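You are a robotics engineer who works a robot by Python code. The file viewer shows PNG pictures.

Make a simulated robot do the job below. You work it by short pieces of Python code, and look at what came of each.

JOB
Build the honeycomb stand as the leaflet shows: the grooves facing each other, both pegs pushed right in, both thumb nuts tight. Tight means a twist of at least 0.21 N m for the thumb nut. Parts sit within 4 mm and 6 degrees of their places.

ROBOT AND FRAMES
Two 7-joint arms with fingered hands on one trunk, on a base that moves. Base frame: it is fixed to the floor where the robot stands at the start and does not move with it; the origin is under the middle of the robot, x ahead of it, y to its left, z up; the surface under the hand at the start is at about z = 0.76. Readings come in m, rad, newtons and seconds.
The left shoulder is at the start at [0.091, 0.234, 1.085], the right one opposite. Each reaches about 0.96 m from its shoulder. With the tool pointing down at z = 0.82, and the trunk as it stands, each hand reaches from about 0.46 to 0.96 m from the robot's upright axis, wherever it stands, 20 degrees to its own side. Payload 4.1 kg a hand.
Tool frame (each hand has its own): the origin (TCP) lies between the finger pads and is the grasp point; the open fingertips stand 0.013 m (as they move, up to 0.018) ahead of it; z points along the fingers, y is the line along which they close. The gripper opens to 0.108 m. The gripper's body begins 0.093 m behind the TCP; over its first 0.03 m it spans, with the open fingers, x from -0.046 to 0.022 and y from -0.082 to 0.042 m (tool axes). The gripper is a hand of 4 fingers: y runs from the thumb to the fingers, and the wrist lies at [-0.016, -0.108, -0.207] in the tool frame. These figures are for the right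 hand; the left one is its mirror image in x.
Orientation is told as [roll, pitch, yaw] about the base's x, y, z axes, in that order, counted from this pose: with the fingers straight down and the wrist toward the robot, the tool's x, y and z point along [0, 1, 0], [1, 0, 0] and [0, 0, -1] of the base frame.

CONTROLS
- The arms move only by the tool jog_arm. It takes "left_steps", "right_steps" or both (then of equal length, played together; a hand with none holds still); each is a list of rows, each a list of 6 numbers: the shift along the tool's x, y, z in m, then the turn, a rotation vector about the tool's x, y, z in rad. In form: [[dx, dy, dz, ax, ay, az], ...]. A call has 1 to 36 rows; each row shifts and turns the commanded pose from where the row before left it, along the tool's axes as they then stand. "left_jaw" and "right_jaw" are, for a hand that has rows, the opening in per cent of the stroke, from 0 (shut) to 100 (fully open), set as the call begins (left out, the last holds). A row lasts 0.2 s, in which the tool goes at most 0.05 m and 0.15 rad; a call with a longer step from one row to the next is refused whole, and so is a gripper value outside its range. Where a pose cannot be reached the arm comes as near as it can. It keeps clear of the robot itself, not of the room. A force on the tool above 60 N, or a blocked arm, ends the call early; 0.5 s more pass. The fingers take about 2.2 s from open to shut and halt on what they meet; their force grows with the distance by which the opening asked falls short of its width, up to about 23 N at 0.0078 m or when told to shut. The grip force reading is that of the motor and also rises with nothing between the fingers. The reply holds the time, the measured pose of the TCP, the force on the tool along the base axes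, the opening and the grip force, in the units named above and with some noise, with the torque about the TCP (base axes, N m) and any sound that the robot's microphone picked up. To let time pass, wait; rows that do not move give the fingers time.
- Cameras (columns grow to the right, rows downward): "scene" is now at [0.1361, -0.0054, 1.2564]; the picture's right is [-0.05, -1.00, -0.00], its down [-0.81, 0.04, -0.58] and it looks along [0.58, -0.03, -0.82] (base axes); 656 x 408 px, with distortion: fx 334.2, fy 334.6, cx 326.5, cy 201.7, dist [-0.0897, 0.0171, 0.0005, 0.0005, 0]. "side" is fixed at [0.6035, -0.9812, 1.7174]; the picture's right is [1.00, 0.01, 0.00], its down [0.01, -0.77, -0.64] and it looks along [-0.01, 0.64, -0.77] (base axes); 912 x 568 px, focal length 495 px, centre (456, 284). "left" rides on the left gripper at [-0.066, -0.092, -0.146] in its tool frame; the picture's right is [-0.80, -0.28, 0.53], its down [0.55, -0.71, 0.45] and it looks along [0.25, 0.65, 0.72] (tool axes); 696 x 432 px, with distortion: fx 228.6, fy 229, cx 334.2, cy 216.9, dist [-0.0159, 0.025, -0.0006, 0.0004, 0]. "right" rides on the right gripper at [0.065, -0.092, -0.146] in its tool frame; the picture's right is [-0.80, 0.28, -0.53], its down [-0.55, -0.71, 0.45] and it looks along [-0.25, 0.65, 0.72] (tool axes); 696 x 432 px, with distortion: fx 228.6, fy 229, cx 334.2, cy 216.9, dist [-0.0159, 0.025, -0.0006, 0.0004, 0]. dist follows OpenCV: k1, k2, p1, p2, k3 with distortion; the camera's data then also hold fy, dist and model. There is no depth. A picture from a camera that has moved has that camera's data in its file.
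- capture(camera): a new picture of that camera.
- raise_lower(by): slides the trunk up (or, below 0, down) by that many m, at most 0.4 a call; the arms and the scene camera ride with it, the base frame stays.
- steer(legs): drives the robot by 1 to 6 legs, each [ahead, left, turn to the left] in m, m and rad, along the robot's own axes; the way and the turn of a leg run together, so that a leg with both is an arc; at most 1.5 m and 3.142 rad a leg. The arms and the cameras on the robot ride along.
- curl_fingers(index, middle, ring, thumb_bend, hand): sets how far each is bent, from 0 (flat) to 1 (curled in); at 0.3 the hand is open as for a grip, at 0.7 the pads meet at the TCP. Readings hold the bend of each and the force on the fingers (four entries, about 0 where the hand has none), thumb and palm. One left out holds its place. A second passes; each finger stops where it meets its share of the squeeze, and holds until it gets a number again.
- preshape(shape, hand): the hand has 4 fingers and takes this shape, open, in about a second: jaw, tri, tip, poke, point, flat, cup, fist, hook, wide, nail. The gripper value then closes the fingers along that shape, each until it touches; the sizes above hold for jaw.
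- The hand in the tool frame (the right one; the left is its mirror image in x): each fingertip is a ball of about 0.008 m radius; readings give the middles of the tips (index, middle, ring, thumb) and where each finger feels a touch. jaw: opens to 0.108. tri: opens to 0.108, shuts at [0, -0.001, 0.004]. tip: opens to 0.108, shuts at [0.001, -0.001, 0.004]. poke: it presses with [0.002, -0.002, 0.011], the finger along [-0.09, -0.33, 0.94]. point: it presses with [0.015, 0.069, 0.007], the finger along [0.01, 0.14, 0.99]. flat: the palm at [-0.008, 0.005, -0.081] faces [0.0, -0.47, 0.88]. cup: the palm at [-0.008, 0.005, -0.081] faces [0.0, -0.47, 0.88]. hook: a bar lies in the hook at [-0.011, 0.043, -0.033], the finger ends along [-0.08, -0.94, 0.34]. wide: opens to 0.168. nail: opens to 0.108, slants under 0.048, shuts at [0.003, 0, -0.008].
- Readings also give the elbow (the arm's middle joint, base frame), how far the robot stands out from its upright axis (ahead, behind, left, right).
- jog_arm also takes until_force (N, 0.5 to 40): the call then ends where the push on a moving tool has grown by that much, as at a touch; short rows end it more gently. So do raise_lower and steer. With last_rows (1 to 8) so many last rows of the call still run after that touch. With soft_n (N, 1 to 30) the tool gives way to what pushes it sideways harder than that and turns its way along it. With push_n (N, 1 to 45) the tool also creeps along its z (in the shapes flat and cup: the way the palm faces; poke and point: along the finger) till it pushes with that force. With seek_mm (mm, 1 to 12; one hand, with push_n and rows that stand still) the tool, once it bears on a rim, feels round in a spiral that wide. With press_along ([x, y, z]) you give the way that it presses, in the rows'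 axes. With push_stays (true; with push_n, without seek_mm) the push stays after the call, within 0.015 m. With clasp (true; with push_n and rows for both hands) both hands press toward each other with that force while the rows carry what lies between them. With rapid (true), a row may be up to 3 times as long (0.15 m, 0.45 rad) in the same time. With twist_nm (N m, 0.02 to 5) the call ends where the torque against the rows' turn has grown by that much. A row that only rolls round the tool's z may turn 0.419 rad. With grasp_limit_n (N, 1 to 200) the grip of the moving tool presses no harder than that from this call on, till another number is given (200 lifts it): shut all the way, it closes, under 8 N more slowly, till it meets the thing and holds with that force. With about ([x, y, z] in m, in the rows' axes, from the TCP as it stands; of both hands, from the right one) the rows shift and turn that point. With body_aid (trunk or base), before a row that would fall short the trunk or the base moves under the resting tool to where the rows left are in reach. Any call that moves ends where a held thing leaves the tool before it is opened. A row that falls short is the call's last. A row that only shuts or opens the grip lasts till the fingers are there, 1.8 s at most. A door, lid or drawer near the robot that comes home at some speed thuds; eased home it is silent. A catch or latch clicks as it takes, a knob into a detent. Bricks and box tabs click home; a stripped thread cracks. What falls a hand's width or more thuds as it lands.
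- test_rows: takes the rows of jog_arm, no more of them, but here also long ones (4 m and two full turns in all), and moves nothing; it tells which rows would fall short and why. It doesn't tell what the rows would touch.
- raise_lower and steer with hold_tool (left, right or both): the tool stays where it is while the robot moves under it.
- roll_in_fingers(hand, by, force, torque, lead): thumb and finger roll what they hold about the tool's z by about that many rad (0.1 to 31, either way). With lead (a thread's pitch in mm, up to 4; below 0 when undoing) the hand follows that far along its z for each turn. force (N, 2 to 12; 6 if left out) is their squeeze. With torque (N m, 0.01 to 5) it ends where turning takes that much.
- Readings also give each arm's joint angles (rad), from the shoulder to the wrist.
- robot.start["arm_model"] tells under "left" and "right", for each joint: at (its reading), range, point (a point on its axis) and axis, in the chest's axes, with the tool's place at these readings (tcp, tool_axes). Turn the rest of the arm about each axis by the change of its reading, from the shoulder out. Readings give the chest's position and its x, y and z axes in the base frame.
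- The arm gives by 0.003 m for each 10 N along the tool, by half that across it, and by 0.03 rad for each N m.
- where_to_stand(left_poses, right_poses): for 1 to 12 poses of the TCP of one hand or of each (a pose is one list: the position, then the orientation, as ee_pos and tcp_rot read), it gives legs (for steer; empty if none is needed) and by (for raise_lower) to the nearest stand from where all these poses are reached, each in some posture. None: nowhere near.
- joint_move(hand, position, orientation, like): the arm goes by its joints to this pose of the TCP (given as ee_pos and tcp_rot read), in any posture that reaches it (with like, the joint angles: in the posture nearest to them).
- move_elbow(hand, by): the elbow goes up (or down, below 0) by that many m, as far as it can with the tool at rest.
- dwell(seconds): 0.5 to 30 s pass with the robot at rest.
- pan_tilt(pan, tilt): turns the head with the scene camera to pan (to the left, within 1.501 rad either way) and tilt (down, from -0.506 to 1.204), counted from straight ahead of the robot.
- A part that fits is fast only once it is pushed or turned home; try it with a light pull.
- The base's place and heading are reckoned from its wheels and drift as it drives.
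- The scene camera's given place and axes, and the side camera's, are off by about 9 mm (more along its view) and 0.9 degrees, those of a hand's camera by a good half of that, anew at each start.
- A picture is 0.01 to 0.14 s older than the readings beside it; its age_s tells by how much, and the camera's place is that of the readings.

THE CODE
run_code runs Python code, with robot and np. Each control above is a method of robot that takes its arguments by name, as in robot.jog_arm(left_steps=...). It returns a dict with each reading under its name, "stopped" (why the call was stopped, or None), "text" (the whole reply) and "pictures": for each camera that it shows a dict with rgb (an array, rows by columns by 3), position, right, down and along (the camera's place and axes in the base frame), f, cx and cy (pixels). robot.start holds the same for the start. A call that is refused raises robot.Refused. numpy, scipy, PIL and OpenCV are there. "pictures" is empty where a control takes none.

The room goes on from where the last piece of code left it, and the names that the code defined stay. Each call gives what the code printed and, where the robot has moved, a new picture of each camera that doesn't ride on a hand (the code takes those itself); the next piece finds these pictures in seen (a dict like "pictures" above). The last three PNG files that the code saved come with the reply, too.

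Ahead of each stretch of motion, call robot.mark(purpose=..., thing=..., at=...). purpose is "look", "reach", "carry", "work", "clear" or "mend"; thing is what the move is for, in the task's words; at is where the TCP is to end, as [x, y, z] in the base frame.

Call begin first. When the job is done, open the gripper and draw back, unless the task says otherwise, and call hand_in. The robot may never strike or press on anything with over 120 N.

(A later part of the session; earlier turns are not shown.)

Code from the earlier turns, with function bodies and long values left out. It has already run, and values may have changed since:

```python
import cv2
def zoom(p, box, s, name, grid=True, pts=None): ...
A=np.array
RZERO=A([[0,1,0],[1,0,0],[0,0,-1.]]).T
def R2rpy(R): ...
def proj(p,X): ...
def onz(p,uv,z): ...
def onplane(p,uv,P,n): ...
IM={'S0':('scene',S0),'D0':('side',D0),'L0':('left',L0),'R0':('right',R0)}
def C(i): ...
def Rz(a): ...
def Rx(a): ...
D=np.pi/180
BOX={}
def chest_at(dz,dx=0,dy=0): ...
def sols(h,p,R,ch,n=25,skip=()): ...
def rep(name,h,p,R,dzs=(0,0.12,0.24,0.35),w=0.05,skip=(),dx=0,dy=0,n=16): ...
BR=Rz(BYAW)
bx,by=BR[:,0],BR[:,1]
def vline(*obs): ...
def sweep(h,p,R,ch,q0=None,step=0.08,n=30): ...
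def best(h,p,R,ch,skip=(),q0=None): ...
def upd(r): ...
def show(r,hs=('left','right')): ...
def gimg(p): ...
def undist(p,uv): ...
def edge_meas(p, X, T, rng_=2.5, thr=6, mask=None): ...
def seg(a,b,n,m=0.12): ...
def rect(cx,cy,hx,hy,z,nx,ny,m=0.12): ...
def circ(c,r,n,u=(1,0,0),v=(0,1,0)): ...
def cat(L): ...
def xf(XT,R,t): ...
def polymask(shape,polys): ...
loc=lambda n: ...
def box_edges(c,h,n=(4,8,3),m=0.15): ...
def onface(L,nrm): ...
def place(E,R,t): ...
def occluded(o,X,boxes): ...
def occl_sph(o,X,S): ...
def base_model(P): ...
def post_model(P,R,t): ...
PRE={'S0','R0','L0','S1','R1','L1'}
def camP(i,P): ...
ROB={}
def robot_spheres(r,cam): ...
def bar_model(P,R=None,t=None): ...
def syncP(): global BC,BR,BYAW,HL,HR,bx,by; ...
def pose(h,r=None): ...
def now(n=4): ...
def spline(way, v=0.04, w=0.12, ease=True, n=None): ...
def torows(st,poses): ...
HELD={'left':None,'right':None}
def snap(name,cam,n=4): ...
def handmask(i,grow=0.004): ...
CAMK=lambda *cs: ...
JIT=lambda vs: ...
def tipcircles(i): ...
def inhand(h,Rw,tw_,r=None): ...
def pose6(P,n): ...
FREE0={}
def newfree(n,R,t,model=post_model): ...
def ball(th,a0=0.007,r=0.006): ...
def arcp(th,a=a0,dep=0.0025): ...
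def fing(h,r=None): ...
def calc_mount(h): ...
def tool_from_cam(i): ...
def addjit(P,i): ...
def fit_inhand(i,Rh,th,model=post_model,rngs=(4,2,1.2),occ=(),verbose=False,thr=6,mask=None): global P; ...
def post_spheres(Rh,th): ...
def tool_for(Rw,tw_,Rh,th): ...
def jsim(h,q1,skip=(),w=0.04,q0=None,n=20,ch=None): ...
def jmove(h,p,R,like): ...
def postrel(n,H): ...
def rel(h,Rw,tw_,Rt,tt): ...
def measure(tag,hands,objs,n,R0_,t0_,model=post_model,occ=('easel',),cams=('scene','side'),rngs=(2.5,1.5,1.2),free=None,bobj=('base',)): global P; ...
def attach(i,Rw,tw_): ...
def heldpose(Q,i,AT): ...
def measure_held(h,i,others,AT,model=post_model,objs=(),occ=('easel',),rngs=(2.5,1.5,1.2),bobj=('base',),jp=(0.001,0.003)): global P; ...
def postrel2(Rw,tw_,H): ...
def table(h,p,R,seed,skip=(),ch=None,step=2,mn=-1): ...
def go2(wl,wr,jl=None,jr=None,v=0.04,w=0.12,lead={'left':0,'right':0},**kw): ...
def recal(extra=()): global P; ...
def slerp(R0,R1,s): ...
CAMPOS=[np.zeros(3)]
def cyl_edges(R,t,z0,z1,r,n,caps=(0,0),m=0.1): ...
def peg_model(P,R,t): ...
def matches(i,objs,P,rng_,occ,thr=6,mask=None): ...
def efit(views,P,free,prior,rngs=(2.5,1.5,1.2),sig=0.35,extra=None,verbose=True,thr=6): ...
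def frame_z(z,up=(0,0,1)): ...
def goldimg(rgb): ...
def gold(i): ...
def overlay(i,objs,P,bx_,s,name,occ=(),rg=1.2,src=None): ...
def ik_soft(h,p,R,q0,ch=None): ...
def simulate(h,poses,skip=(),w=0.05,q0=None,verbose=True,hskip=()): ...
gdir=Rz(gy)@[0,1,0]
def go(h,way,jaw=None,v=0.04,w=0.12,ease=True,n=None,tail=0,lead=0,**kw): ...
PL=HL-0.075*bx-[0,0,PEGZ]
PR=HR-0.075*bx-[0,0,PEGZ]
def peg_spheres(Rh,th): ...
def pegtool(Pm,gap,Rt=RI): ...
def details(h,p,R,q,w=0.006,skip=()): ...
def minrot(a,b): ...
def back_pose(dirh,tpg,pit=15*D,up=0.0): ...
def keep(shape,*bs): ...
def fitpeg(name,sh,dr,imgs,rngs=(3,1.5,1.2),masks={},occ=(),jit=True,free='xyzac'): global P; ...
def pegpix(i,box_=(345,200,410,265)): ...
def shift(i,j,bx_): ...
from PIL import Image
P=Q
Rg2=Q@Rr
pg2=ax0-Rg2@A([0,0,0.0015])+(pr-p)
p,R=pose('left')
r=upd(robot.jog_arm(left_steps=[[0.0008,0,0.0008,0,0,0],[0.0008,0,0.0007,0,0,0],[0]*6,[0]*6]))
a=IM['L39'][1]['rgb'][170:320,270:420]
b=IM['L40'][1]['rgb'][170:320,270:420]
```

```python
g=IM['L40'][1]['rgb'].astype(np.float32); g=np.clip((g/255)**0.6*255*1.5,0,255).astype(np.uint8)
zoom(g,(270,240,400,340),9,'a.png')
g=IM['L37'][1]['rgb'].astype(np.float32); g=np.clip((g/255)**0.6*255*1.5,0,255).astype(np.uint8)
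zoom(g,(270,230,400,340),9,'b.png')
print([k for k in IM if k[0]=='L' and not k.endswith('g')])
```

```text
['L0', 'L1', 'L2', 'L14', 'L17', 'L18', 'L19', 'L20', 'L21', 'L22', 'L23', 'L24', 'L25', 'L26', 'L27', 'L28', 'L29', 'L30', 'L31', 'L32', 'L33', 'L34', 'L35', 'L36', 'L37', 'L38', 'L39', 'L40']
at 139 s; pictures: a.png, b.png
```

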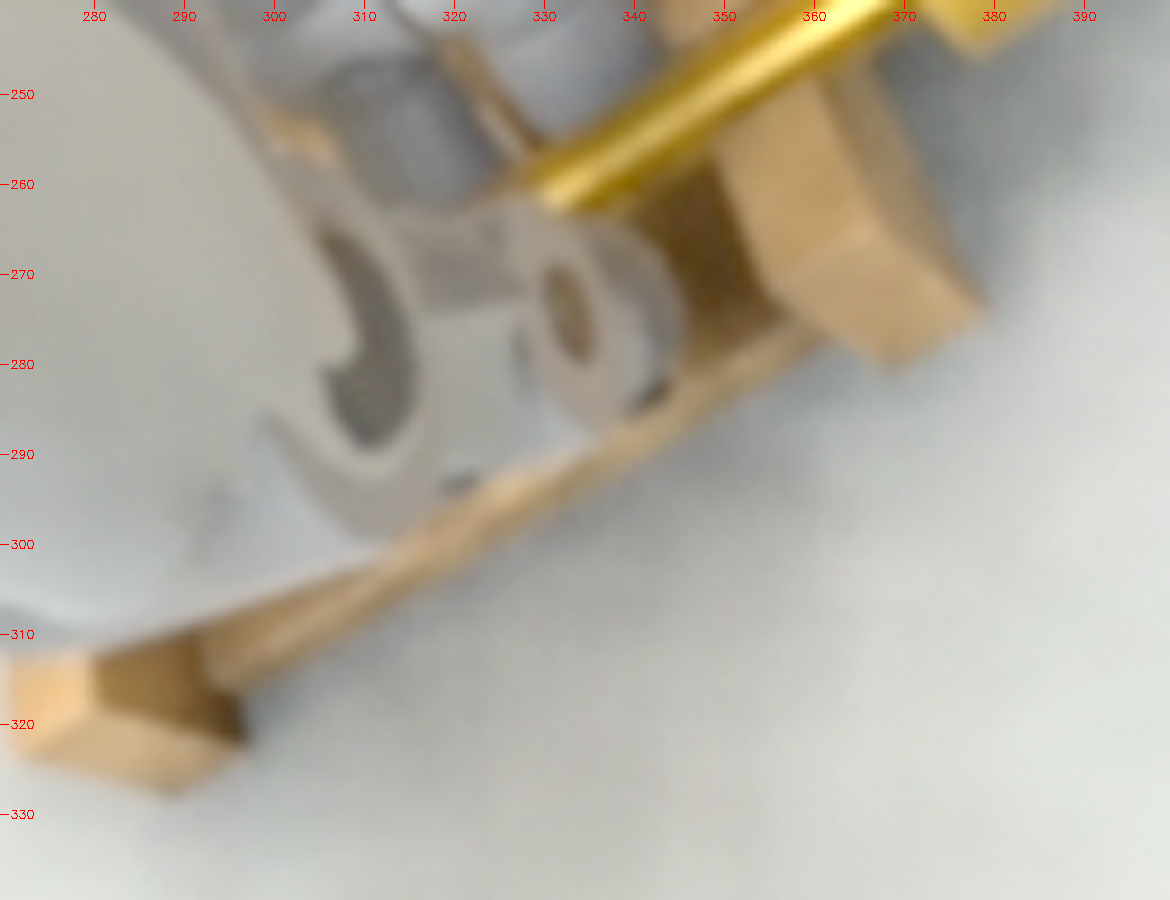

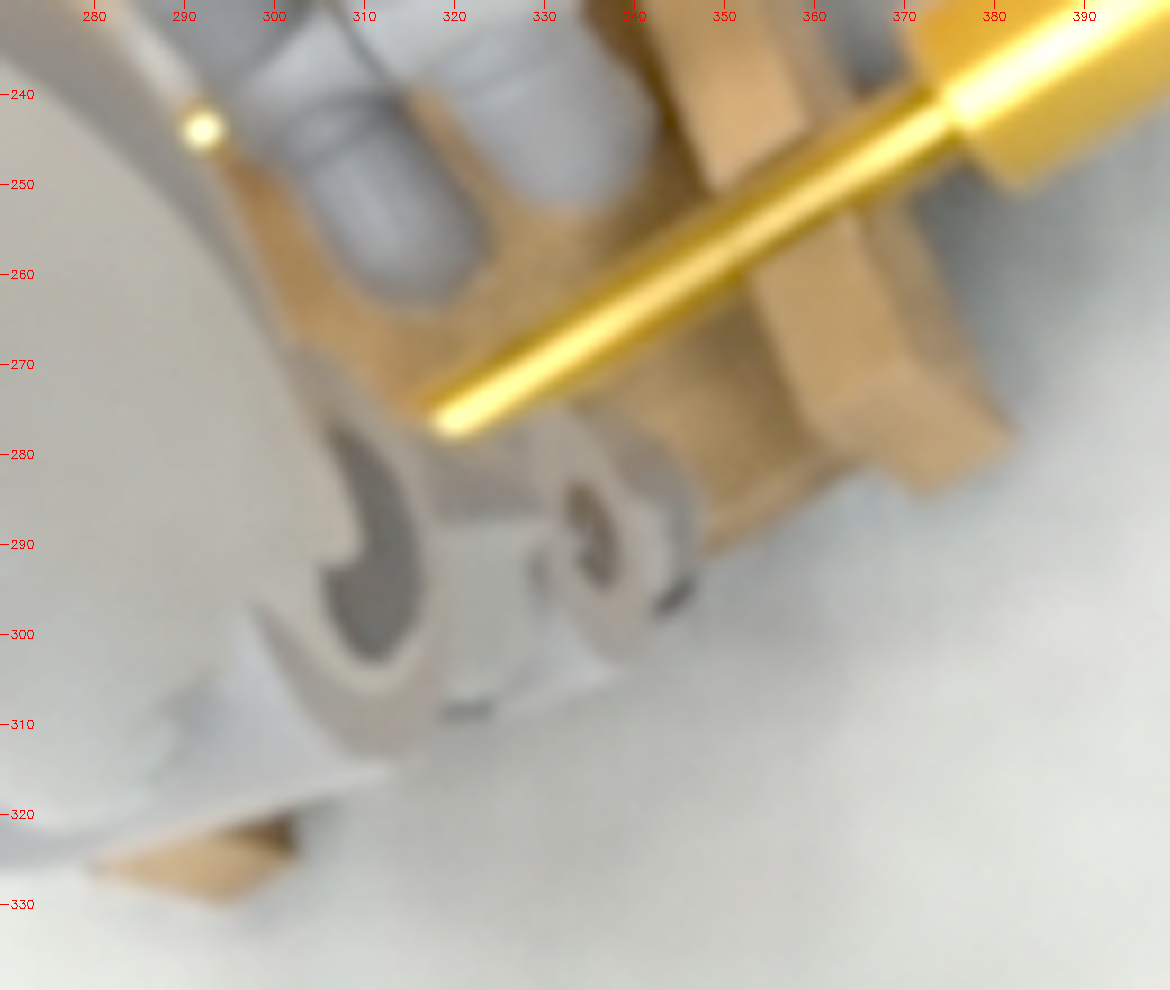

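```python
q=C('L40')
b0=onz(q,(297,322),0.759); b1=onz(q,(295.7,316),0.759); print(b0,b1)
for uv,b in (((280.5,319),b0),((292.5,315),b1)): print(onplane(q,uv,b,gdir))
r=upd(robot.jog_arm(left_steps=[[0,0,0.0009,0,0,0]]*4+[[0]*6]*4)); print(r['left_ee_pos'],r['left_bend']); fing('left')
snap('L41','left')
a=IM['L40'][1]['rgb'][170:320,270:420]; b=IM['L41'][1]['rgb'][170:320,270:420]
Image.fromarray(cv2.resize(np.hstack([a,b]),None,fx=5,fy=5,interpolation=cv2.INTER_CUBIC)).save('a.png')
```

```text
[0.7268 0.1505 0.759 ] [0.7321 0.1513 0.759 ]
[0.7253 0.1504 0.7785]
[0.7321 0.1513 0.763 ]
[0.7485, 0.1007, 0.7798] [0.66, 0.66, 0.77, 0.7]
   tips [[-0.0097, 0.0113, 0.0043], [0.0083, 0.0113, 0.0058], [0.0272, -0.0071, -0.0141], [-0.0007, -0.0094, 0.004]] 
   touch [[-0.0099, 0.0052, 0.002], [0.0082, 0.0049, 0.0028], None, [-0.0032, -0.0095, 0.0092]] ff [0.8, 1.1, 0.0, 0.0, 4.9, 0.0] w 0.0075 g 3.4 F [-0.19, 0.77, 6.58] T [-0.03, 0.05, -0.02]
at 141 s; pictures: scene, side, a.png
```

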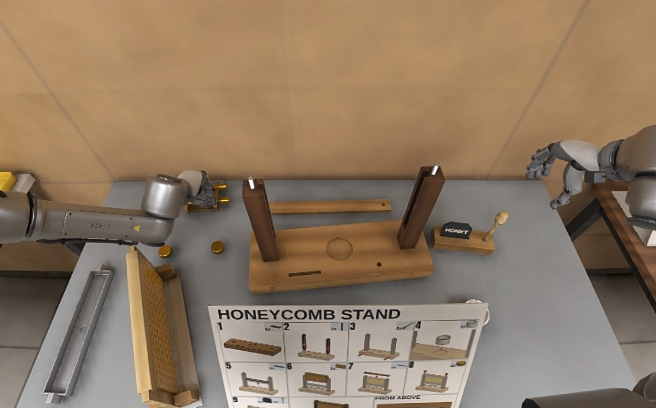

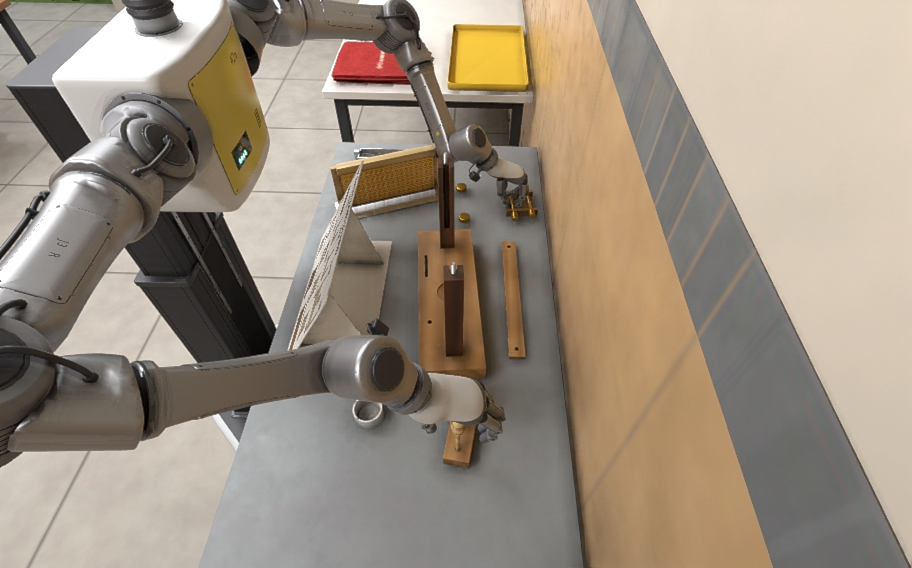

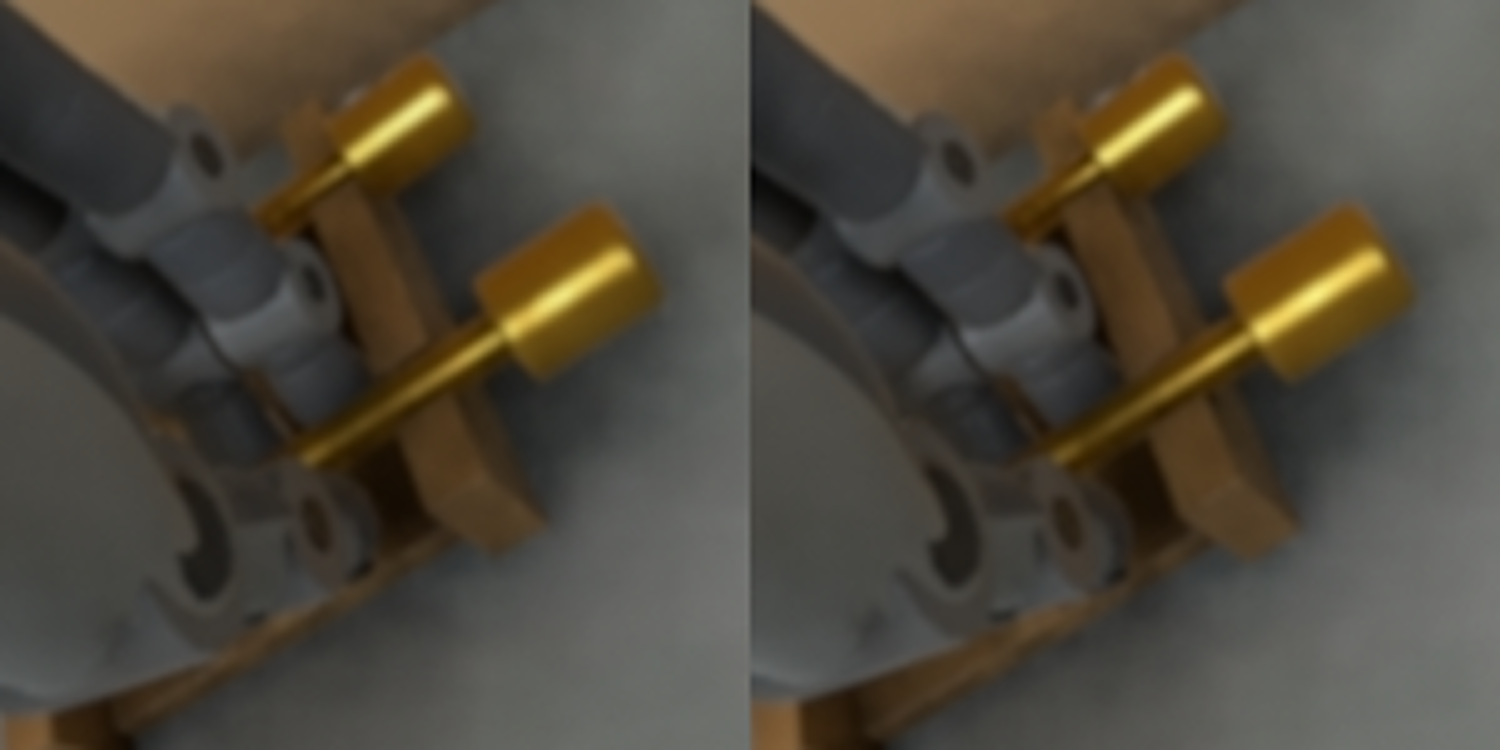

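```python
r=upd(robot.jog_arm(left_steps=[[0,0,-0.0015,0,0,0]])); print(r['left_ee_pos'],r['left_bend']); fing('left')
r=upd(robot.curl_fingers(index=0.72,middle=0.72,thumb_bend=0.715,hand='left')); print(r['left_ee_pos'],r['left_bend']); fing('left')
snap('L42','left')
a=IM['L41'][1]['rgb'][170:320,270:420]; b=IM['L42'][1]['rgb'][170:320,270:420]
Image.fromarray(cv2.resize(np.hstack([a,b]),None,fx=5,fy=5,interpolation=cv2.INTER_CUBIC)).save('a.png')
```

```text
[0.7482, 0.1005, 0.78] [0.66, 0.67, 0.77, 0.7]
   tips [[-0.0097, 0.0113, 0.0043], [0.0075, 0.0104, 0.0057], [0.0272, -0.0071, -0.0141], [-0.0015, -0.0099, 0.004]] 
   touch [[-0.0117, 0.0051, 0.0016], [0.0079, 0.0038, 0.0034], None, [-0.0016, -0.0053, 0.0056]] ff [0.8, 1.0, 0.1, 0.1, 2.6, 0.0] w 0.0078 g 1.4 F [0.7, -0.4, 0.8] T [0.02, 0.0, 0.0]
[0.7512, 0.1016, 0.7812] [0.68, 0.69, 0.77, 0.71]
   tips [[-0.0091, 0.0102, 0.0046], [0.0088, 0.0077, 0.0057], [0.0267, -0.0083, -0.0146], [-0.0016, -0.0067, 0.0017]] 
   touch [[-0.0088, 0.0059, -0.0002], [0.0091, 0.0054, -0.0017], [0.0279, 0.0029, -0.0073], [-0.0014, -0.0006, -0.0022]] ff [2.4, 1.6, 0.7, 0.0, 4.2, 0.0] w 0.0029 g 4.9 F [-0.26, 0.08, 0.28] T [0.01, -0.01, -0.01]
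at 142 s; pictures: scene, side, a.png
```

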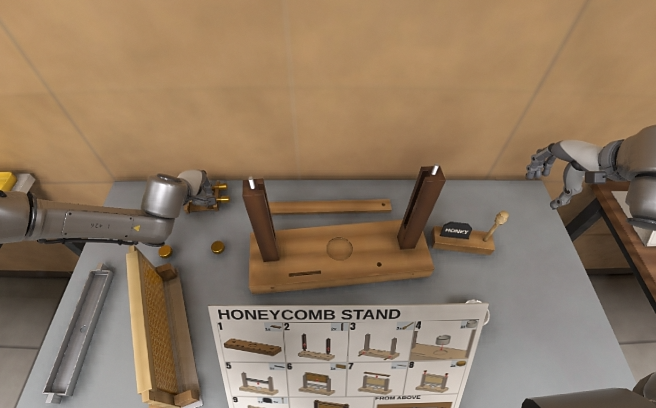

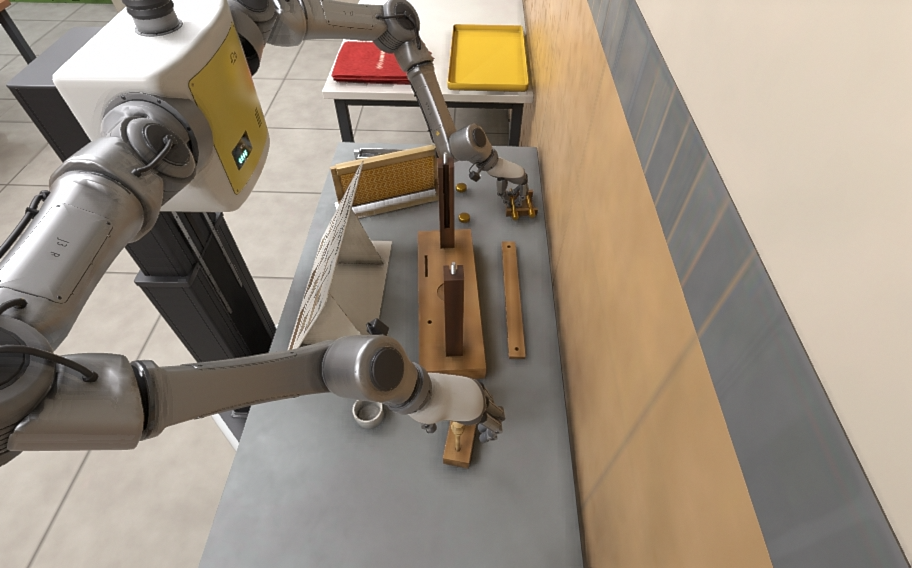

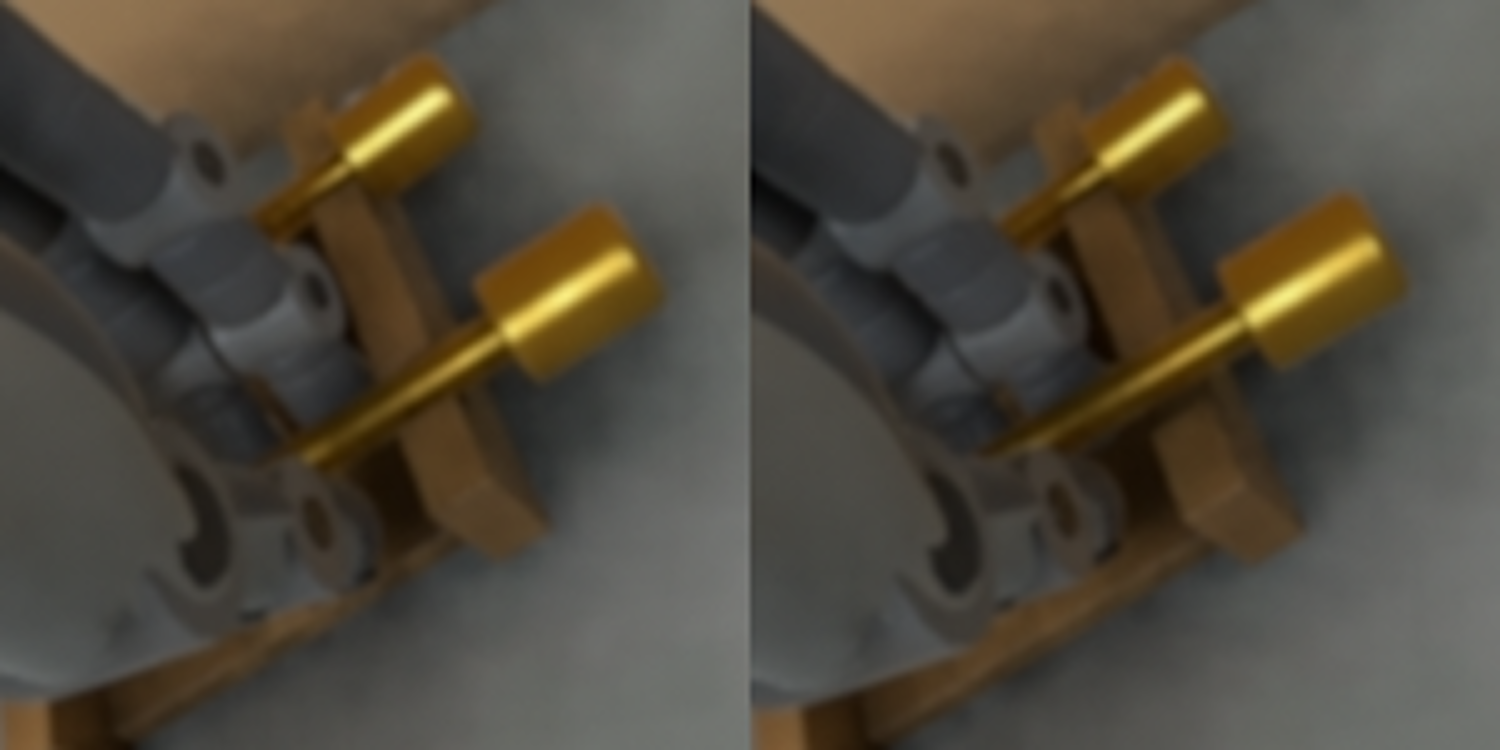

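```python
def peg_inhand(i,Rh,th,rngs=(4,2,1.2),verbose=False):
    g=gold(i); ROB.pop(g,None)
    m=np.zeros(IM[i][1]['rgb'].shape[:2],np.uint8)
    cv2.fillPoly(m,[A([(0,0),(318,0),(318,262),(342,262),(348,285),(348,432),(0,432)],np.int32)],1)
    return fit_inhand(g,Rh,th,model=peg_model,rngs=rngs,mask=m>0,verbose=verbose)
Rh0=frame_z(A([0.995,0.0,-0.08]),(0,0,-1)); th0=A([-0.038,0.002,0.0])
Rh42,th42=peg_inhand('L42',Rh0,th0); print(th42,Rh42[:,2],'tip',th42+Rh42[:,2]*0.099)
p,R=pose('left')
robot.mark(purpose='carry',thing='peg',at=list(map(float,PL-0.065*bx)))
r=go('left',[(p+[-0.004,0,0.03],R)],v=0.008); fing('left')
snap('L43','left')
Rh43,th43=peg_inhand('L43',Rh42,th42); print(th43,Rh43[:,2],'tip',th43+Rh43[:,2]*0.099)
q=C('L43'); CAMPOS[0]=q['position']; X=peg_model(P,*pose6(P,'tmp'))[0][:,:3]
zoom(IM['L43'][1],(270,170,420,320),6,'a.png',pts=proj(q,X))
```

```text
L42g in-hand change deg [-0.13  1.   -1.65] TCP in obj [-1.5 -7.5 39.3] world t [0.7511 0.0628 0.7846] axis [-0.0968  0.991   0.0929]
[-0.0398 -0.0004 -0.0036] [ 0.9948 -0.0288 -0.0975] tip [ 0.0586 -0.0032 -0.0133]
  go left 6 rows; stopped None err [-1.3 -1.2  0.2] [ 0.1 -0.1  0. ] F [-0.7, 0.2, -0.8] w 0.0024 q [1.004, 1.005, -1.787, 1.644, 0.117, -0.731, 1.916] elb [0.4277, 0.3115, 1.2088]  clr (0.077, 'comb0')
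   tips [[-0.0091, 0.0102, 0.0046], [0.0088, 0.0077, 0.0057], [0.0267, -0.0083, -0.0146], [-0.0024, -0.0049, 0.0023]] 
   touch [[-0.0092, 0.0067, -0.001], [0.0088, 0.0061, -0.0013], [0.0276, 0.0029, -0.0091], [-0.0019, -0.0008, -0.002]] ff [2.4, 1.5, 0.8, 0.0, 3.8, 0.1] w 0.0024 g 4.7 F [-0.7, 0.2, -0.8] T [0.04, -0.02, -0.04]
L43g in-hand change deg [ 0.05 -0.98  0.84] TCP in obj [ 3.2 -2.4 39.7] world t [0.7517 0.0613 0.8104] axis [-0.0787  0.9939  0.0768]
[-0.0397  0.0037  0.0008] [ 0.9967 -0.0141 -0.0805] tip [ 0.0589  0.0023 -0.0072]
at 144 s; pictures: scene, side, a.png
```

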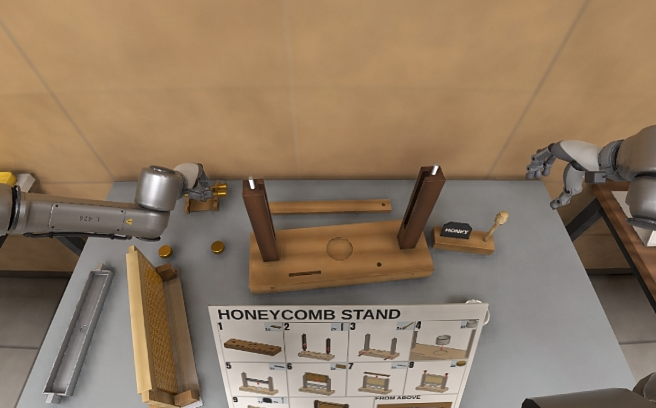

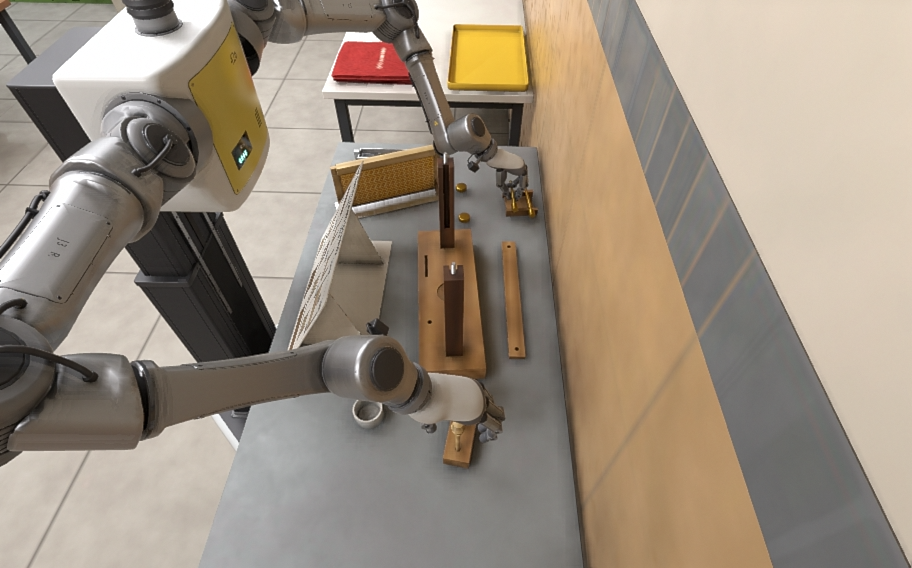

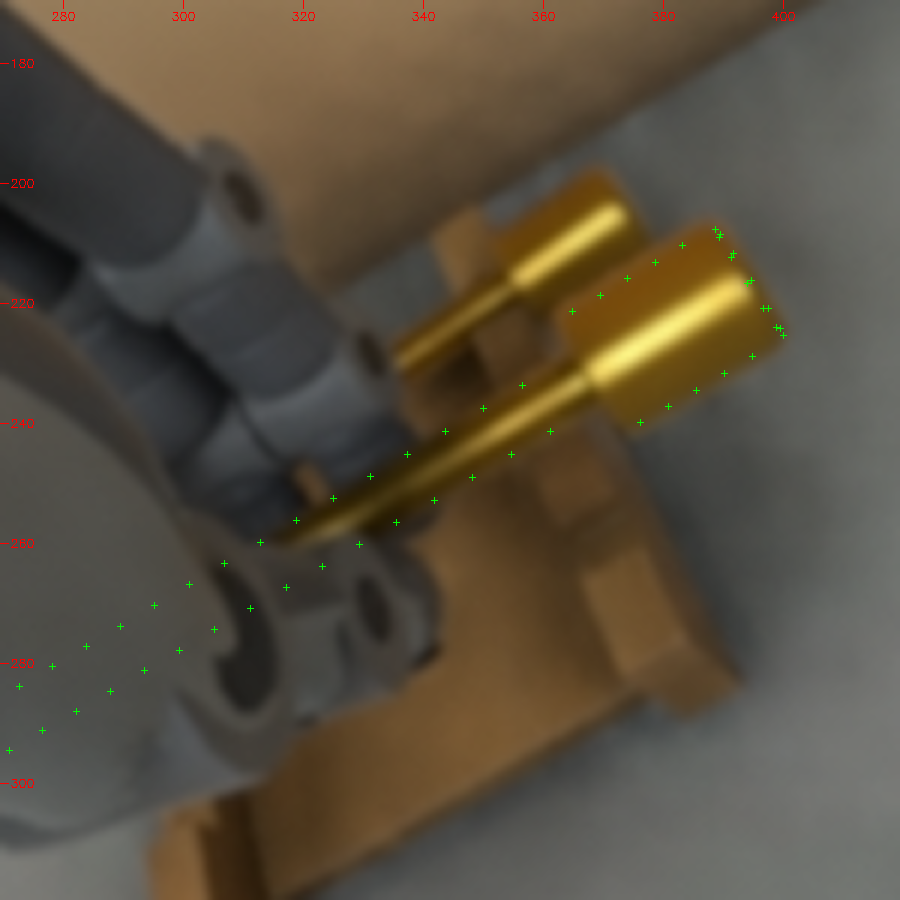

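```python
print({k:round(v,4) for k,v in P.items() if not k.startswith('j') and not k.startswith('tmp') and len(k)<=4})
print(PL,PR,bx,by)
dh=A([0.9972,-0.014,-0.073]); dh/=np.linalg.norm(dh); th=A([-0.0397,0.0032,-0.0005]); Rh=frame_z(dh,(0,0,-1))
HELD['left']=peg_spheres(Rh,th)
def pegpose(Pm,gap,lean=-10,dh=None,th=None):
    R0=BR@Rx(lean*D)@Rz(-90*D)@RZERO; R1=minrot(R0@dh,bx)@R0
    return Pm-gap*bx-R1@(th+dh*0.099),R1
pI,RI2=pegpose(PL,0.008,-10,dh,th); print(pI,R2rpy(RI2)/D)
p,R=pose('left')
way=[(A([0.66,0.075,0.875]),slerp(R,RI2,0.3)),(A([0.53,0.015,0.885]),slerp(R,RI2,0.8)),(A([0.455,-0.06,0.86]),RI2),(pI+[0.004,0.008,0.025],RI2),(pI,RI2)]
ps=spline([pose('left')]+way,0.025,0.09)
q=simulate('left',ps,w=0.02)
details('left',pI,RI2,q,w=0.003)
```

```text
{'bx': np.float64(0.5745), 'by': np.float64(-0.2503), 'bz': np.float64(0.811), 'byaw': np.float64(0.0689), 'bhx': np.float64(0.0701), 'bhy': np.float64(0.2103), 'bth': np.float64(0.0413), 'hx': np.float64(0.005), 'hy': np.float64(0.1601), 'hs': np.float64(0.0123), 'slx': np.float64(-0.0499), 'sly': np.float64(0.0852), 'slhx': np.float64(0.0035), 'slhy': np.float64(0.036), 'dx': np.float64(-0.0451), 'dy': np.float64(-0.085), 'dr': np.float64(0.0047), 'rx': np.float64(0.0051), 'ry': np.float64(0.0), 'rr': np.float64(0.0313), 'ax': np.float64(0.7319), 'ay': np.float64(-0.2209), 'az': np.float64(0.7706), 'ayaw': np.float64(-0.0009), 'ahx': np.float64(0.0181), 'ahy': np.float64(0.1799), 'ath': 0.01, 'ar': np.float64(0.0042), 'lx': np.float64(0.6898), 'ly': np.float64(0.3059), 'lyaw': np.float64(-0.0263), 'qx': np.float64(0.7375), 'qy': np.float64(-0.7072), 'qyaw': np.float64(-0.0061), 'pz': np.float64(0.7769), 'pw': 0.018, 'pd': 0.018, 'pl': 0.25, 'tw': 0.012, 'tl': np.float64(0.0325), 'gw': np.float64(0.0067), 'g0':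 np.float64(0.0698), 'ox': np.float64(-0.0001), 'oy': np.float64(-0.0002), 'oyaw': np.float64(-0.0029), 'pr_a': np.float64(-0.0022), 'pr_b': np.float64(-0.0008), 'pr_c': np.float64(0.0016), 'pr_x': np.float64(0.626), 'pr_y': np.float64(-0.7053), 'pr_z': np.float64(0.7786), 'pL_a': np.float64(0.0058), 'pL_b': np.float64(-0.0041), 'pL_c': np.float64(0.0018), 'pL_x': np.float64(0.5693), 'pL_y': np.float64(-0.0904), 'pL_z': np.float64(0.8121), 'pR_a': np.float64(0.0011), 'pR_b': np.float64(0.0025), 'pR_c': np.float64(-0.0037), 'pR_x': np.float64(0.5902), 'pR_y': np.float64(-0.4092), 'pR_z': np.float64(0.8116), 'gl': 0.099, 'gr': 0.0033, 'ghl': 0.023, 'ghr': 0.0078}
[ 0.4936 -0.0955  0.7945] [ 0.5157 -0.4148  0.7945] [0.9976 0.0688 0.    ] [-0.0688  0.9976  0.    ]
[ 0.4263 -0.0981  0.7907] [ -4.045  -10.0283 -86.8687]
left rows 24 arm (0.047, 'comb0', 23) hand (0.012, 'gus1', 23) held (0.005, 'gus1', 23) bad [] marg 0.48 j6min 0.01 q [ 0.9   0.98 -1.95  1.93 -0.55  0.02  1.34] elb [0.409 0.313 1.172]
      [('table', 'hand', 32, 0.019), ('efoot', 'hand', 32, 0.015), ('gus1', 'hand', 11, 0.013), ('base', 'hand', 23, 0.028)]
at 144 s; pictures: none, as the robot has not moved
```

```python
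print(BOX['gus1'],BOX['efoot'])
for lean in (-25,-18,-10,0,8):
    pI,RI2=pegpose(PL,0.008,lean,dh,th)
    way=[(A([0.66,0.075,0.875]),slerp(R,RI2,0.3)),(A([0.53,0.015,0.885]),slerp(R,RI2,0.8)),(A([0.455,-0.06,0.86]),RI2),(pI+[0.004,0.008,0.025],RI2),(pI,RI2)]
    ps=spline([pose('left')]+way,0.025,0.09); print(lean)
    q=simulate('left',ps,w=0.02)
    q=simulate('left',[(pI+bx*s,RI2) for s in np.linspace(0,0.035,6)],w=0.003,q0=q,hskip=('base',))
```

```text
(array([ 0.349, -0.119,  0.857]), array([0.03 , 0.002, 0.105]), array([[ 0.9666,  0.026 , -0.2551],
       [-0.0251,  0.9997,  0.0066],
       [ 0.2552,  0.    ,  0.9669]])) (array([ 0.318, -0.243,  0.763]), array([0.096, 0.211, 0.002]), array([[ 0.9997,  0.026 ,  0.    ],
       [-0.026 ,  0.9997, -0.    ],
       [-0.    ,  0.    ,  1.    ]]))
-25
left rows 25 arm (-0.013, 'comb0', 24) hand (0.009, 'efoot', 24) held (0.005, 'gus1', 24) bad [] marg 0.63 j6min 0.03 q [ 0.37  0.97 -1.31  1.77 -0.77  0.44  1.29] elb [0.283 0.337 1.079]
left rows 6 arm (-0.013, 'comb0', 0) hand (0.013, 'efoot', 0) held (0.005, 'gus1', 0) bad [] marg 0.75 j6min 0.44 q [ 0.42  0.94 -1.3   1.69 -0.74  0.5   1.29] elb [0.301 0.328 1.079]
-18
left rows 25 arm (0.017, 'comb0', 24) hand (0.011, 'efoot', 24) held (0.005, 'gus1', 24) bad [] marg 0.56 j6min 0.02 q [ 0.61  1.01 -1.6   1.84 -0.71  0.24  1.35] elb [0.341 0.336 1.122]
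left rows 6 arm (0.017, 'comb0', 0) hand (0.013, 'gus1', 0) held (0.005, 'gus1', 0) bad [] marg 0.67 j6min 0.24 q [ 0.64  0.98 -1.57  1.76 -0.67  0.31  1.34] elb [0.354 0.328 1.123]
-10
left rows 24 arm (0.047, 'comb0', 23) hand (0.012, 'gus1', 23) held (0.005, 'gus1', 23) bad [] marg 0.48 j6min 0.01 q [ 0.9   0.98 -1.95  1.93 -0.55  0.02  1.34] elb [0.409 0.313 1.172]
left rows 6 arm (0.047, 'comb0', 0) hand (0.013, 'gus1', 0) held (0.005, 'gus1', 0) bad [] marg 0.58 j6min 0.02 q [ 0.92  0.96 -1.91  1.85 -0.51  0.1   1.34] elb [0.417 0.307 1.175]
0
left rows 24 arm (0.034, 'easel', 22) hand (0.011, 'gus1', 23) held (0.005, 'gus1', 23) bad [] marg 0.28 j6min 0.04 q [ 1.13  0.88 -2.19  2.06 -0.11 -0.23  1.07] elb [0.464 0.272 1.211]
left rows 6 arm (0.034, 'easel', 0) hand (0.013, 'gus1', 0) held (0.005, 'gus1', 0) bad [] marg 0.38 j6min 0.15 q [ 1.17  0.87 -2.18  1.99 -0.03 -0.15  1.04] elb [0.472 0.265 1.222]
8
left rows 24 arm (0.021, 'easel', 23) hand (-0.001, 'easel', 21) held (0.005, 'gus1', 23) bad [] marg 0.22 j6min 0.22 q [ 1.11  0.85 -2.09  2.18  0.38 -0.49  0.66] elb [0.467 0.263 1.203]
left rows 6 arm (0.021, 'easel', 0) hand (0.004, 'easel', 0) held (0.005, 'gus1', 0) bad [] marg 0.34 j6min 0.4 q [ 1.18  0.84 -2.12  2.11  0.46 -0.4   0.62] elb [0.482 0.251 1.223]
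at 144 s; pictures: none, as the robot has not moved
```

```python
pI,RI2=pegpose(PL,0.008,-6,dh,th)
pA=pI+A([0.008,0.018,0.04])
way=[(A([0.66,0.075,0.872]),slerp(R,RI2,0.3)),(A([0.53,0.015,0.88]),slerp(R,RI2,0.8)),(A([0.458,-0.052,0.86]),RI2),(pA,RI2)]
ps=spline([pose('left')]+way,0.025,0.09); q=simulate('left',ps,w=0.02)
robot.mark(purpose='carry',thing='peg',at=list(map(float,pI)))
r=go('left',way,v=0.025,w=0.09); fing('left')
snap('L44','left'); snap('D44','side'); snap('S44','scene')
Image.fromarray(cv2.resize(IM['L44'][1]['rgb'],None,fx=2,fy=2,interpolation=cv2.INTER_CUBIC)).save('a.png')
```

```text
left rows 22 arm (0.06, 'easel', 21) hand (0.023, 'postL', 17) held (0.02, 'base', 21) bad [] marg 0.45 j6min 0.01 q [ 1.11  1.02 -2.12  2.05 -0.43 -0.05  1.33] elb [0.436 0.311 1.234]
  go left 22 rows; stopped None err [-0.4 -0.2  1.2] [-0.3  0.3  0. ] F [-0.7, -1.1, -1.3] w 0.0018 q [1.103, 1.033, -2.108, 2.063, -0.396, -0.049, 1.286] elb [0.4323, 0.3103, 1.2365]  clr (0.06, 'easel')
   tips [[-0.0091, 0.0102, 0.0046], [0.0088, 0.0077, 0.0057], [0.0267, -0.0083, -0.0146], [-0.0024, -0.0049, 0.0023]] 
   touch [[-0.0092, 0.0069, -0.002], [0.0091, 0.006, -0.0009], [0.0278, 0.0039, -0.0092], [-0.0018, -0.0002, -0.0027]] ff [2.3, 1.3, 0.8, 0.0, 3.5, 0.1] w 0.0018 g 4.3 F [-0.7, -1.1, -1.3] T [-0.05, 0.01, 0.03]
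at 149 s; pictures: scene, side, a.png
```

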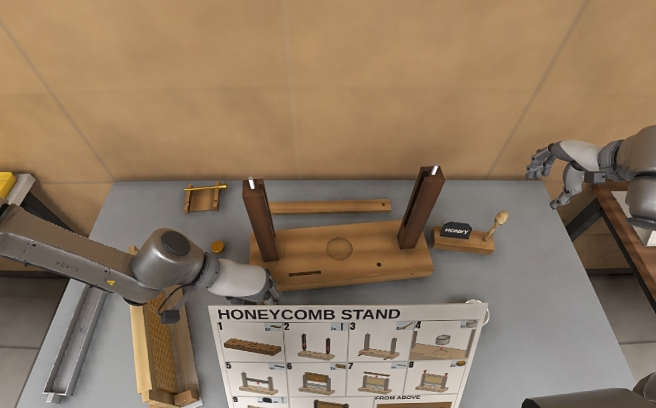

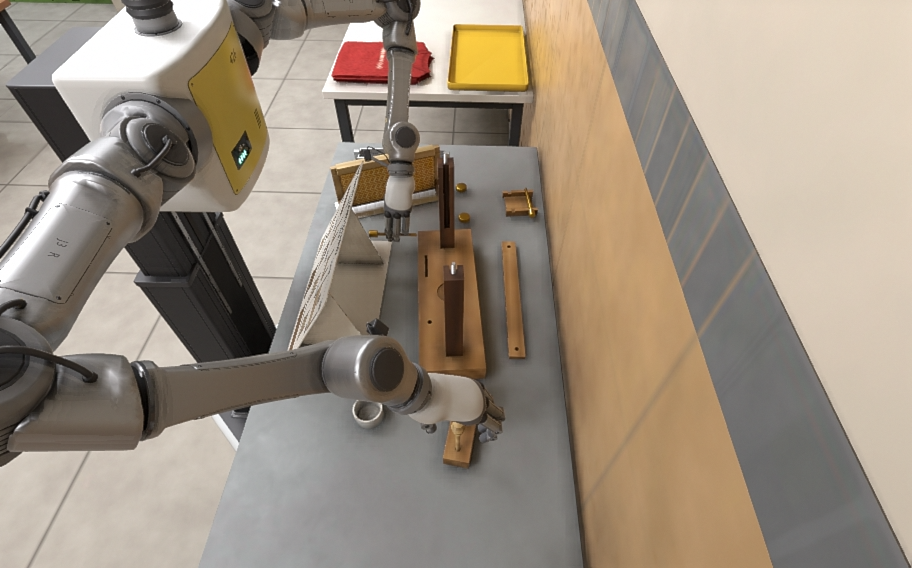

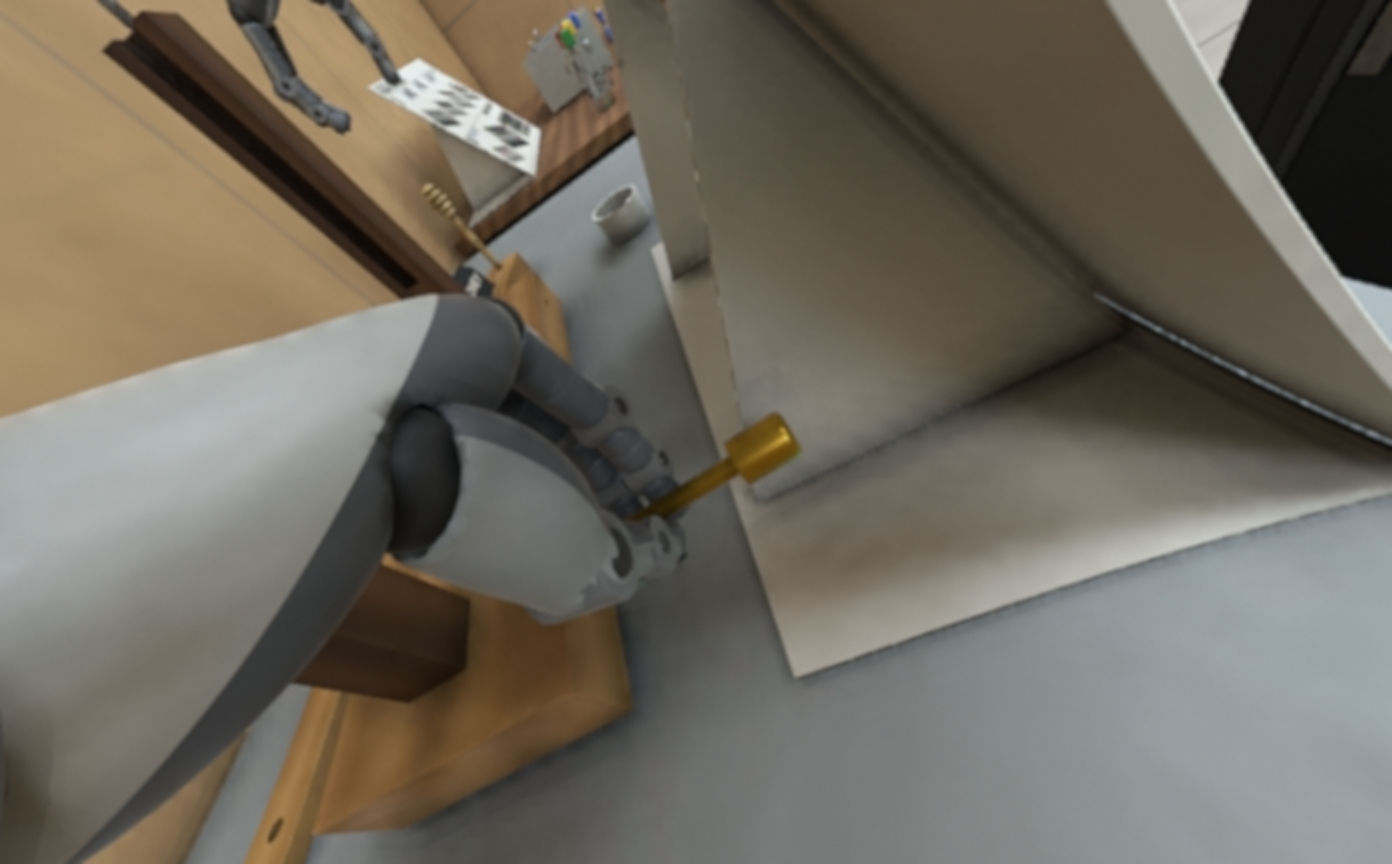

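```python
out=[]
for i,(cam,p_) in IM.items():
    if i.endswith('g'): continue
    try: q=C(i)
    except Exception as e: continue
    for nm,X in (('PL',PL),('PR',PR)):
        v=q['position']-X; d=np.linalg.norm(v); c=-(v@bx)/d
        if c>0.12 and (X-q['position'])@A(q['along'])>0.3*d:
            uv=proj(q,X)[0]; H,W=p_['rgb'].shape[:2]
            if 0<uv[0]<W and 0<uv[1]<H and i not in PRE: out.append((round(q['f']/d*c/1000,3),i,nm,np.round(uv).astype(int).tolist(),round(d,2),round(c,2)))
for o in sorted(out,reverse=True)[:25]: print(o)
print(PRE)
```

```text
(np.float64(0.446), 'L44', 'PL', [293, 290], np.float64(0.24), np.float64(0.47))
(np.float64(0.35), 'L26', 'PL', [330, 281], np.float64(0.26), np.float64(0.4))
(np.float64(0.188), 'S16', 'PL', [269, 276], np.float64(0.72), np.float64(0.41))
(np.float64(0.188), 'S15', 'PL', [269, 276], np.float64(0.72), np.float64(0.41))
(np.float64(0.188), 'S14', 'PL', [269, 276], np.float64(0.72), np.float64(0.41))
(np.float64(0.172), 'S16', 'PR', [418, 262], np.float64(0.76), np.float64(0.39))
(np.float64(0.172), 'S15', 'PR', [418, 262], np.float64(0.76), np.float64(0.39))
(np.float64(0.172), 'S14', 'PR', [418, 262], np.float64(0.76), np.float64(0.39))
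(np.float64(0.164), 'S17', 'PL', [272, 287], np.float64(0.77), np.float64(0.38))
(np.float64(0.163), 'S27', 'PL', [272, 287], np.float64(0.78), np.float64(0.38))
(np.float64(0.163), 'S22', 'PL', [272, 287], np.float64(0.78), np.float64(0.38))
(np.float64(0.163), 'S20', 'PL', [272, 287], np.float64(0.78), np.float64(0.38))
(np.float64(0.163), 'S19', 'PL', [272, 287], np.float64(0.78), np.float64(0.38))
(np.float64(0.162), 'S44', 'PL', [272, 287], np.float64(0.78), np.float64(0.38))
(np.float64(0.162), 'S36', 'PL', [272, 287], np.float64(0.78), np.float64(0.38))
(np.float64(0.162), 'S30', 'PL', [272, 287], np.float64(0.78), np.float64(0.38))
(np.float64(0.162), 'S26', 'PL', [272, 287], np.float64(0.78), np.float64(0.38))
(np.float64(0.162), 'S23', 'PL', [272, 287], np.float64(0.78), np.float64(0.38))
(np.float64(0.162), 'S21', 'PL', [272, 287], np.float64(0.78), np.float64(0.38))
(np.float64(0.155), 'S6', 'PL', [274, 291], np.float64(0.8), np.float64(0.37))
(np.float64(0.155), 'S3', 'PL', [274, 291], np.float64(0.8), np.float64(0.37))
(np.float64(0.155), 'S2', 'PL', [274, 291], np.float64(0.8), np.float64(0.37))
(np.float64(0.152), 'S17', 'PR', [412, 273], np.float64(0.81), np.float64(0.37))
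(np.float64(0.151), 'S27', 'PR', [412, 273], np.float64(0.81), np.float64(0.36))
(np.float64(0.151), 'S22', 'PR', [411, 273], np.float64(0.81), np.float64(0.36))
{'S0', 'L1', 'R1', 'L0', 'S0g', 'R0g', 'S1', 'R0'}
at 149 s; pictures: none, as the robot has not moved
```

```python
def crop(i,X,half,s,pts=None,gam=0.8):
    q=C(i); uv=proj(q,X)[0]; x0,y0=int(uv[0])-half,int(uv[1])-half
    g=IM[i][1]['rgb'].astype(np.float32); g=np.pad(g,((60,60),(60,60),(0,0)))[y0+60:y0+60+2*half,x0+60:x0+60+2*half]; g=np.clip((g/max(1,np.percentile(g,99)))**gam*255,0,255).astype(np.uint8)
    im=cv2.resize(g,None,fx=s,fy=s,interpolation=cv2.INTER_CUBIC).copy()
    if pts is not None:
        for u,v in proj(q,pts): cv2.circle(im,(int(round((u-x0+0.5)*s-0.5)),int(round((v-y0+0.5)*s-0.5))),1,(0,255,0),-1)
    cv2.putText(im,i,(4,14),cv2.FONT_HERSHEY_SIMPLEX,0.5,(255,255,255),1)
    return im
def holepts(X,r=0.004):
    up=A([0,0,1.]); return np.r_[[X+r*(np.cos(a)*by+np.sin(a)*up) for a in np.linspace(0,6.28,8,endpoint=False)],[X+s*by+up*z for s in(-0.02,-0.012,0.012,0.02) for z in (0.0165,0.0165-0.0413)]]
ims=[crop(i,X,12,16,holepts(X)) for i,X in (('S16',PL),('S16',PR),('S36',PL),('S36',PR),('L44',PR),('L26',PL),('S14',PL),('S14',PR))]
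Image.fromarray(np.vstack([np.hstack(ims[:4]),np.hstack(ims[4:])])).save('a.png')
```

```text
at 149 s; pictures: a.png
```

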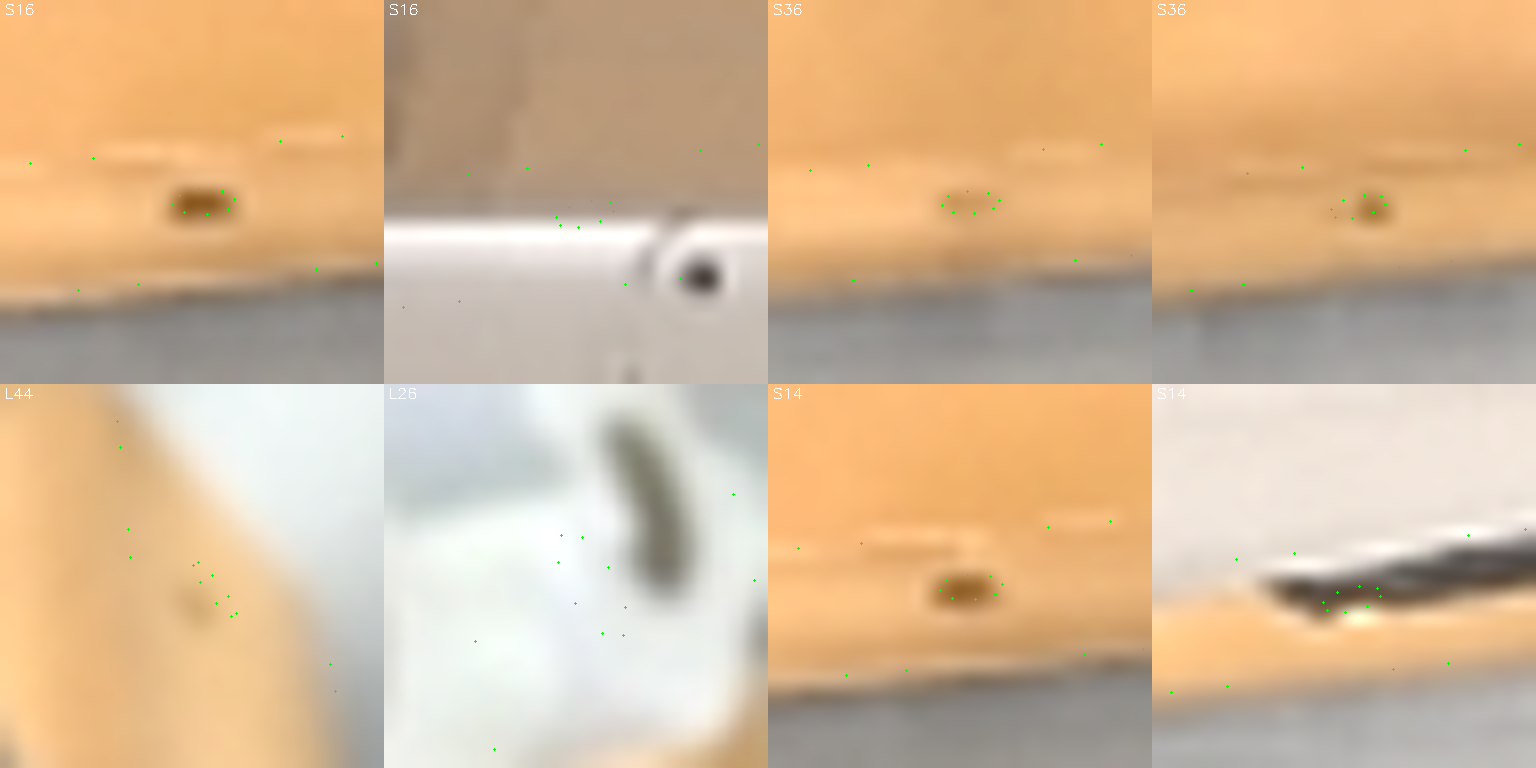

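```python
print(list(FREE0.keys()))
def sheet(names,w=348,h=216,cols=4):
    ims=[]
    for i in names:
        im=cv2.resize(IM[i][1]['rgb'],(w,h),interpolation=cv2.INTER_AREA).copy(); cv2.putText(im,i,(4,14),cv2.FONT_HERSHEY_SIMPLEX,0.5,(255,0,0),1); ims.append(im)
    while len(ims)%cols: ims.append(np.zeros_like(ims[0]))
    return np.vstack([np.hstack(ims[k:k+cols]) for k in range(0,len(ims),cols)])
nm=[k for k in IM if k[0]=='R' and not k.endswith('g')]; print(nm)
Image.fromarray(sheet(nm[:16])).save('a.png')
Image.fromarray(sheet(['L14','L17','L18','L19','L20','L21','L22','L25','L26','L27','L28']+nm[16:21])).save('b.png')
```

```text
['tR4', 'tR5', 'pr', 'pr2', 'tmp', 'h14', 'h15', 'pL', 'h19', 'h20', 'h21', 'pR', 'pegN', 'pegF', 'peg']
['R0', 'R1', 'R2', 'R3', 'R4', 'R5', 'R6', 'R7', 'R8', 'R9', 'R10', 'R11', 'R12', 'R13', 'R14', 'R15', 'R16', 'R17', 'R19', 'R20', 'R21', 'R22', 'R26']
at 149 s; pictures: a.png, b.png
```

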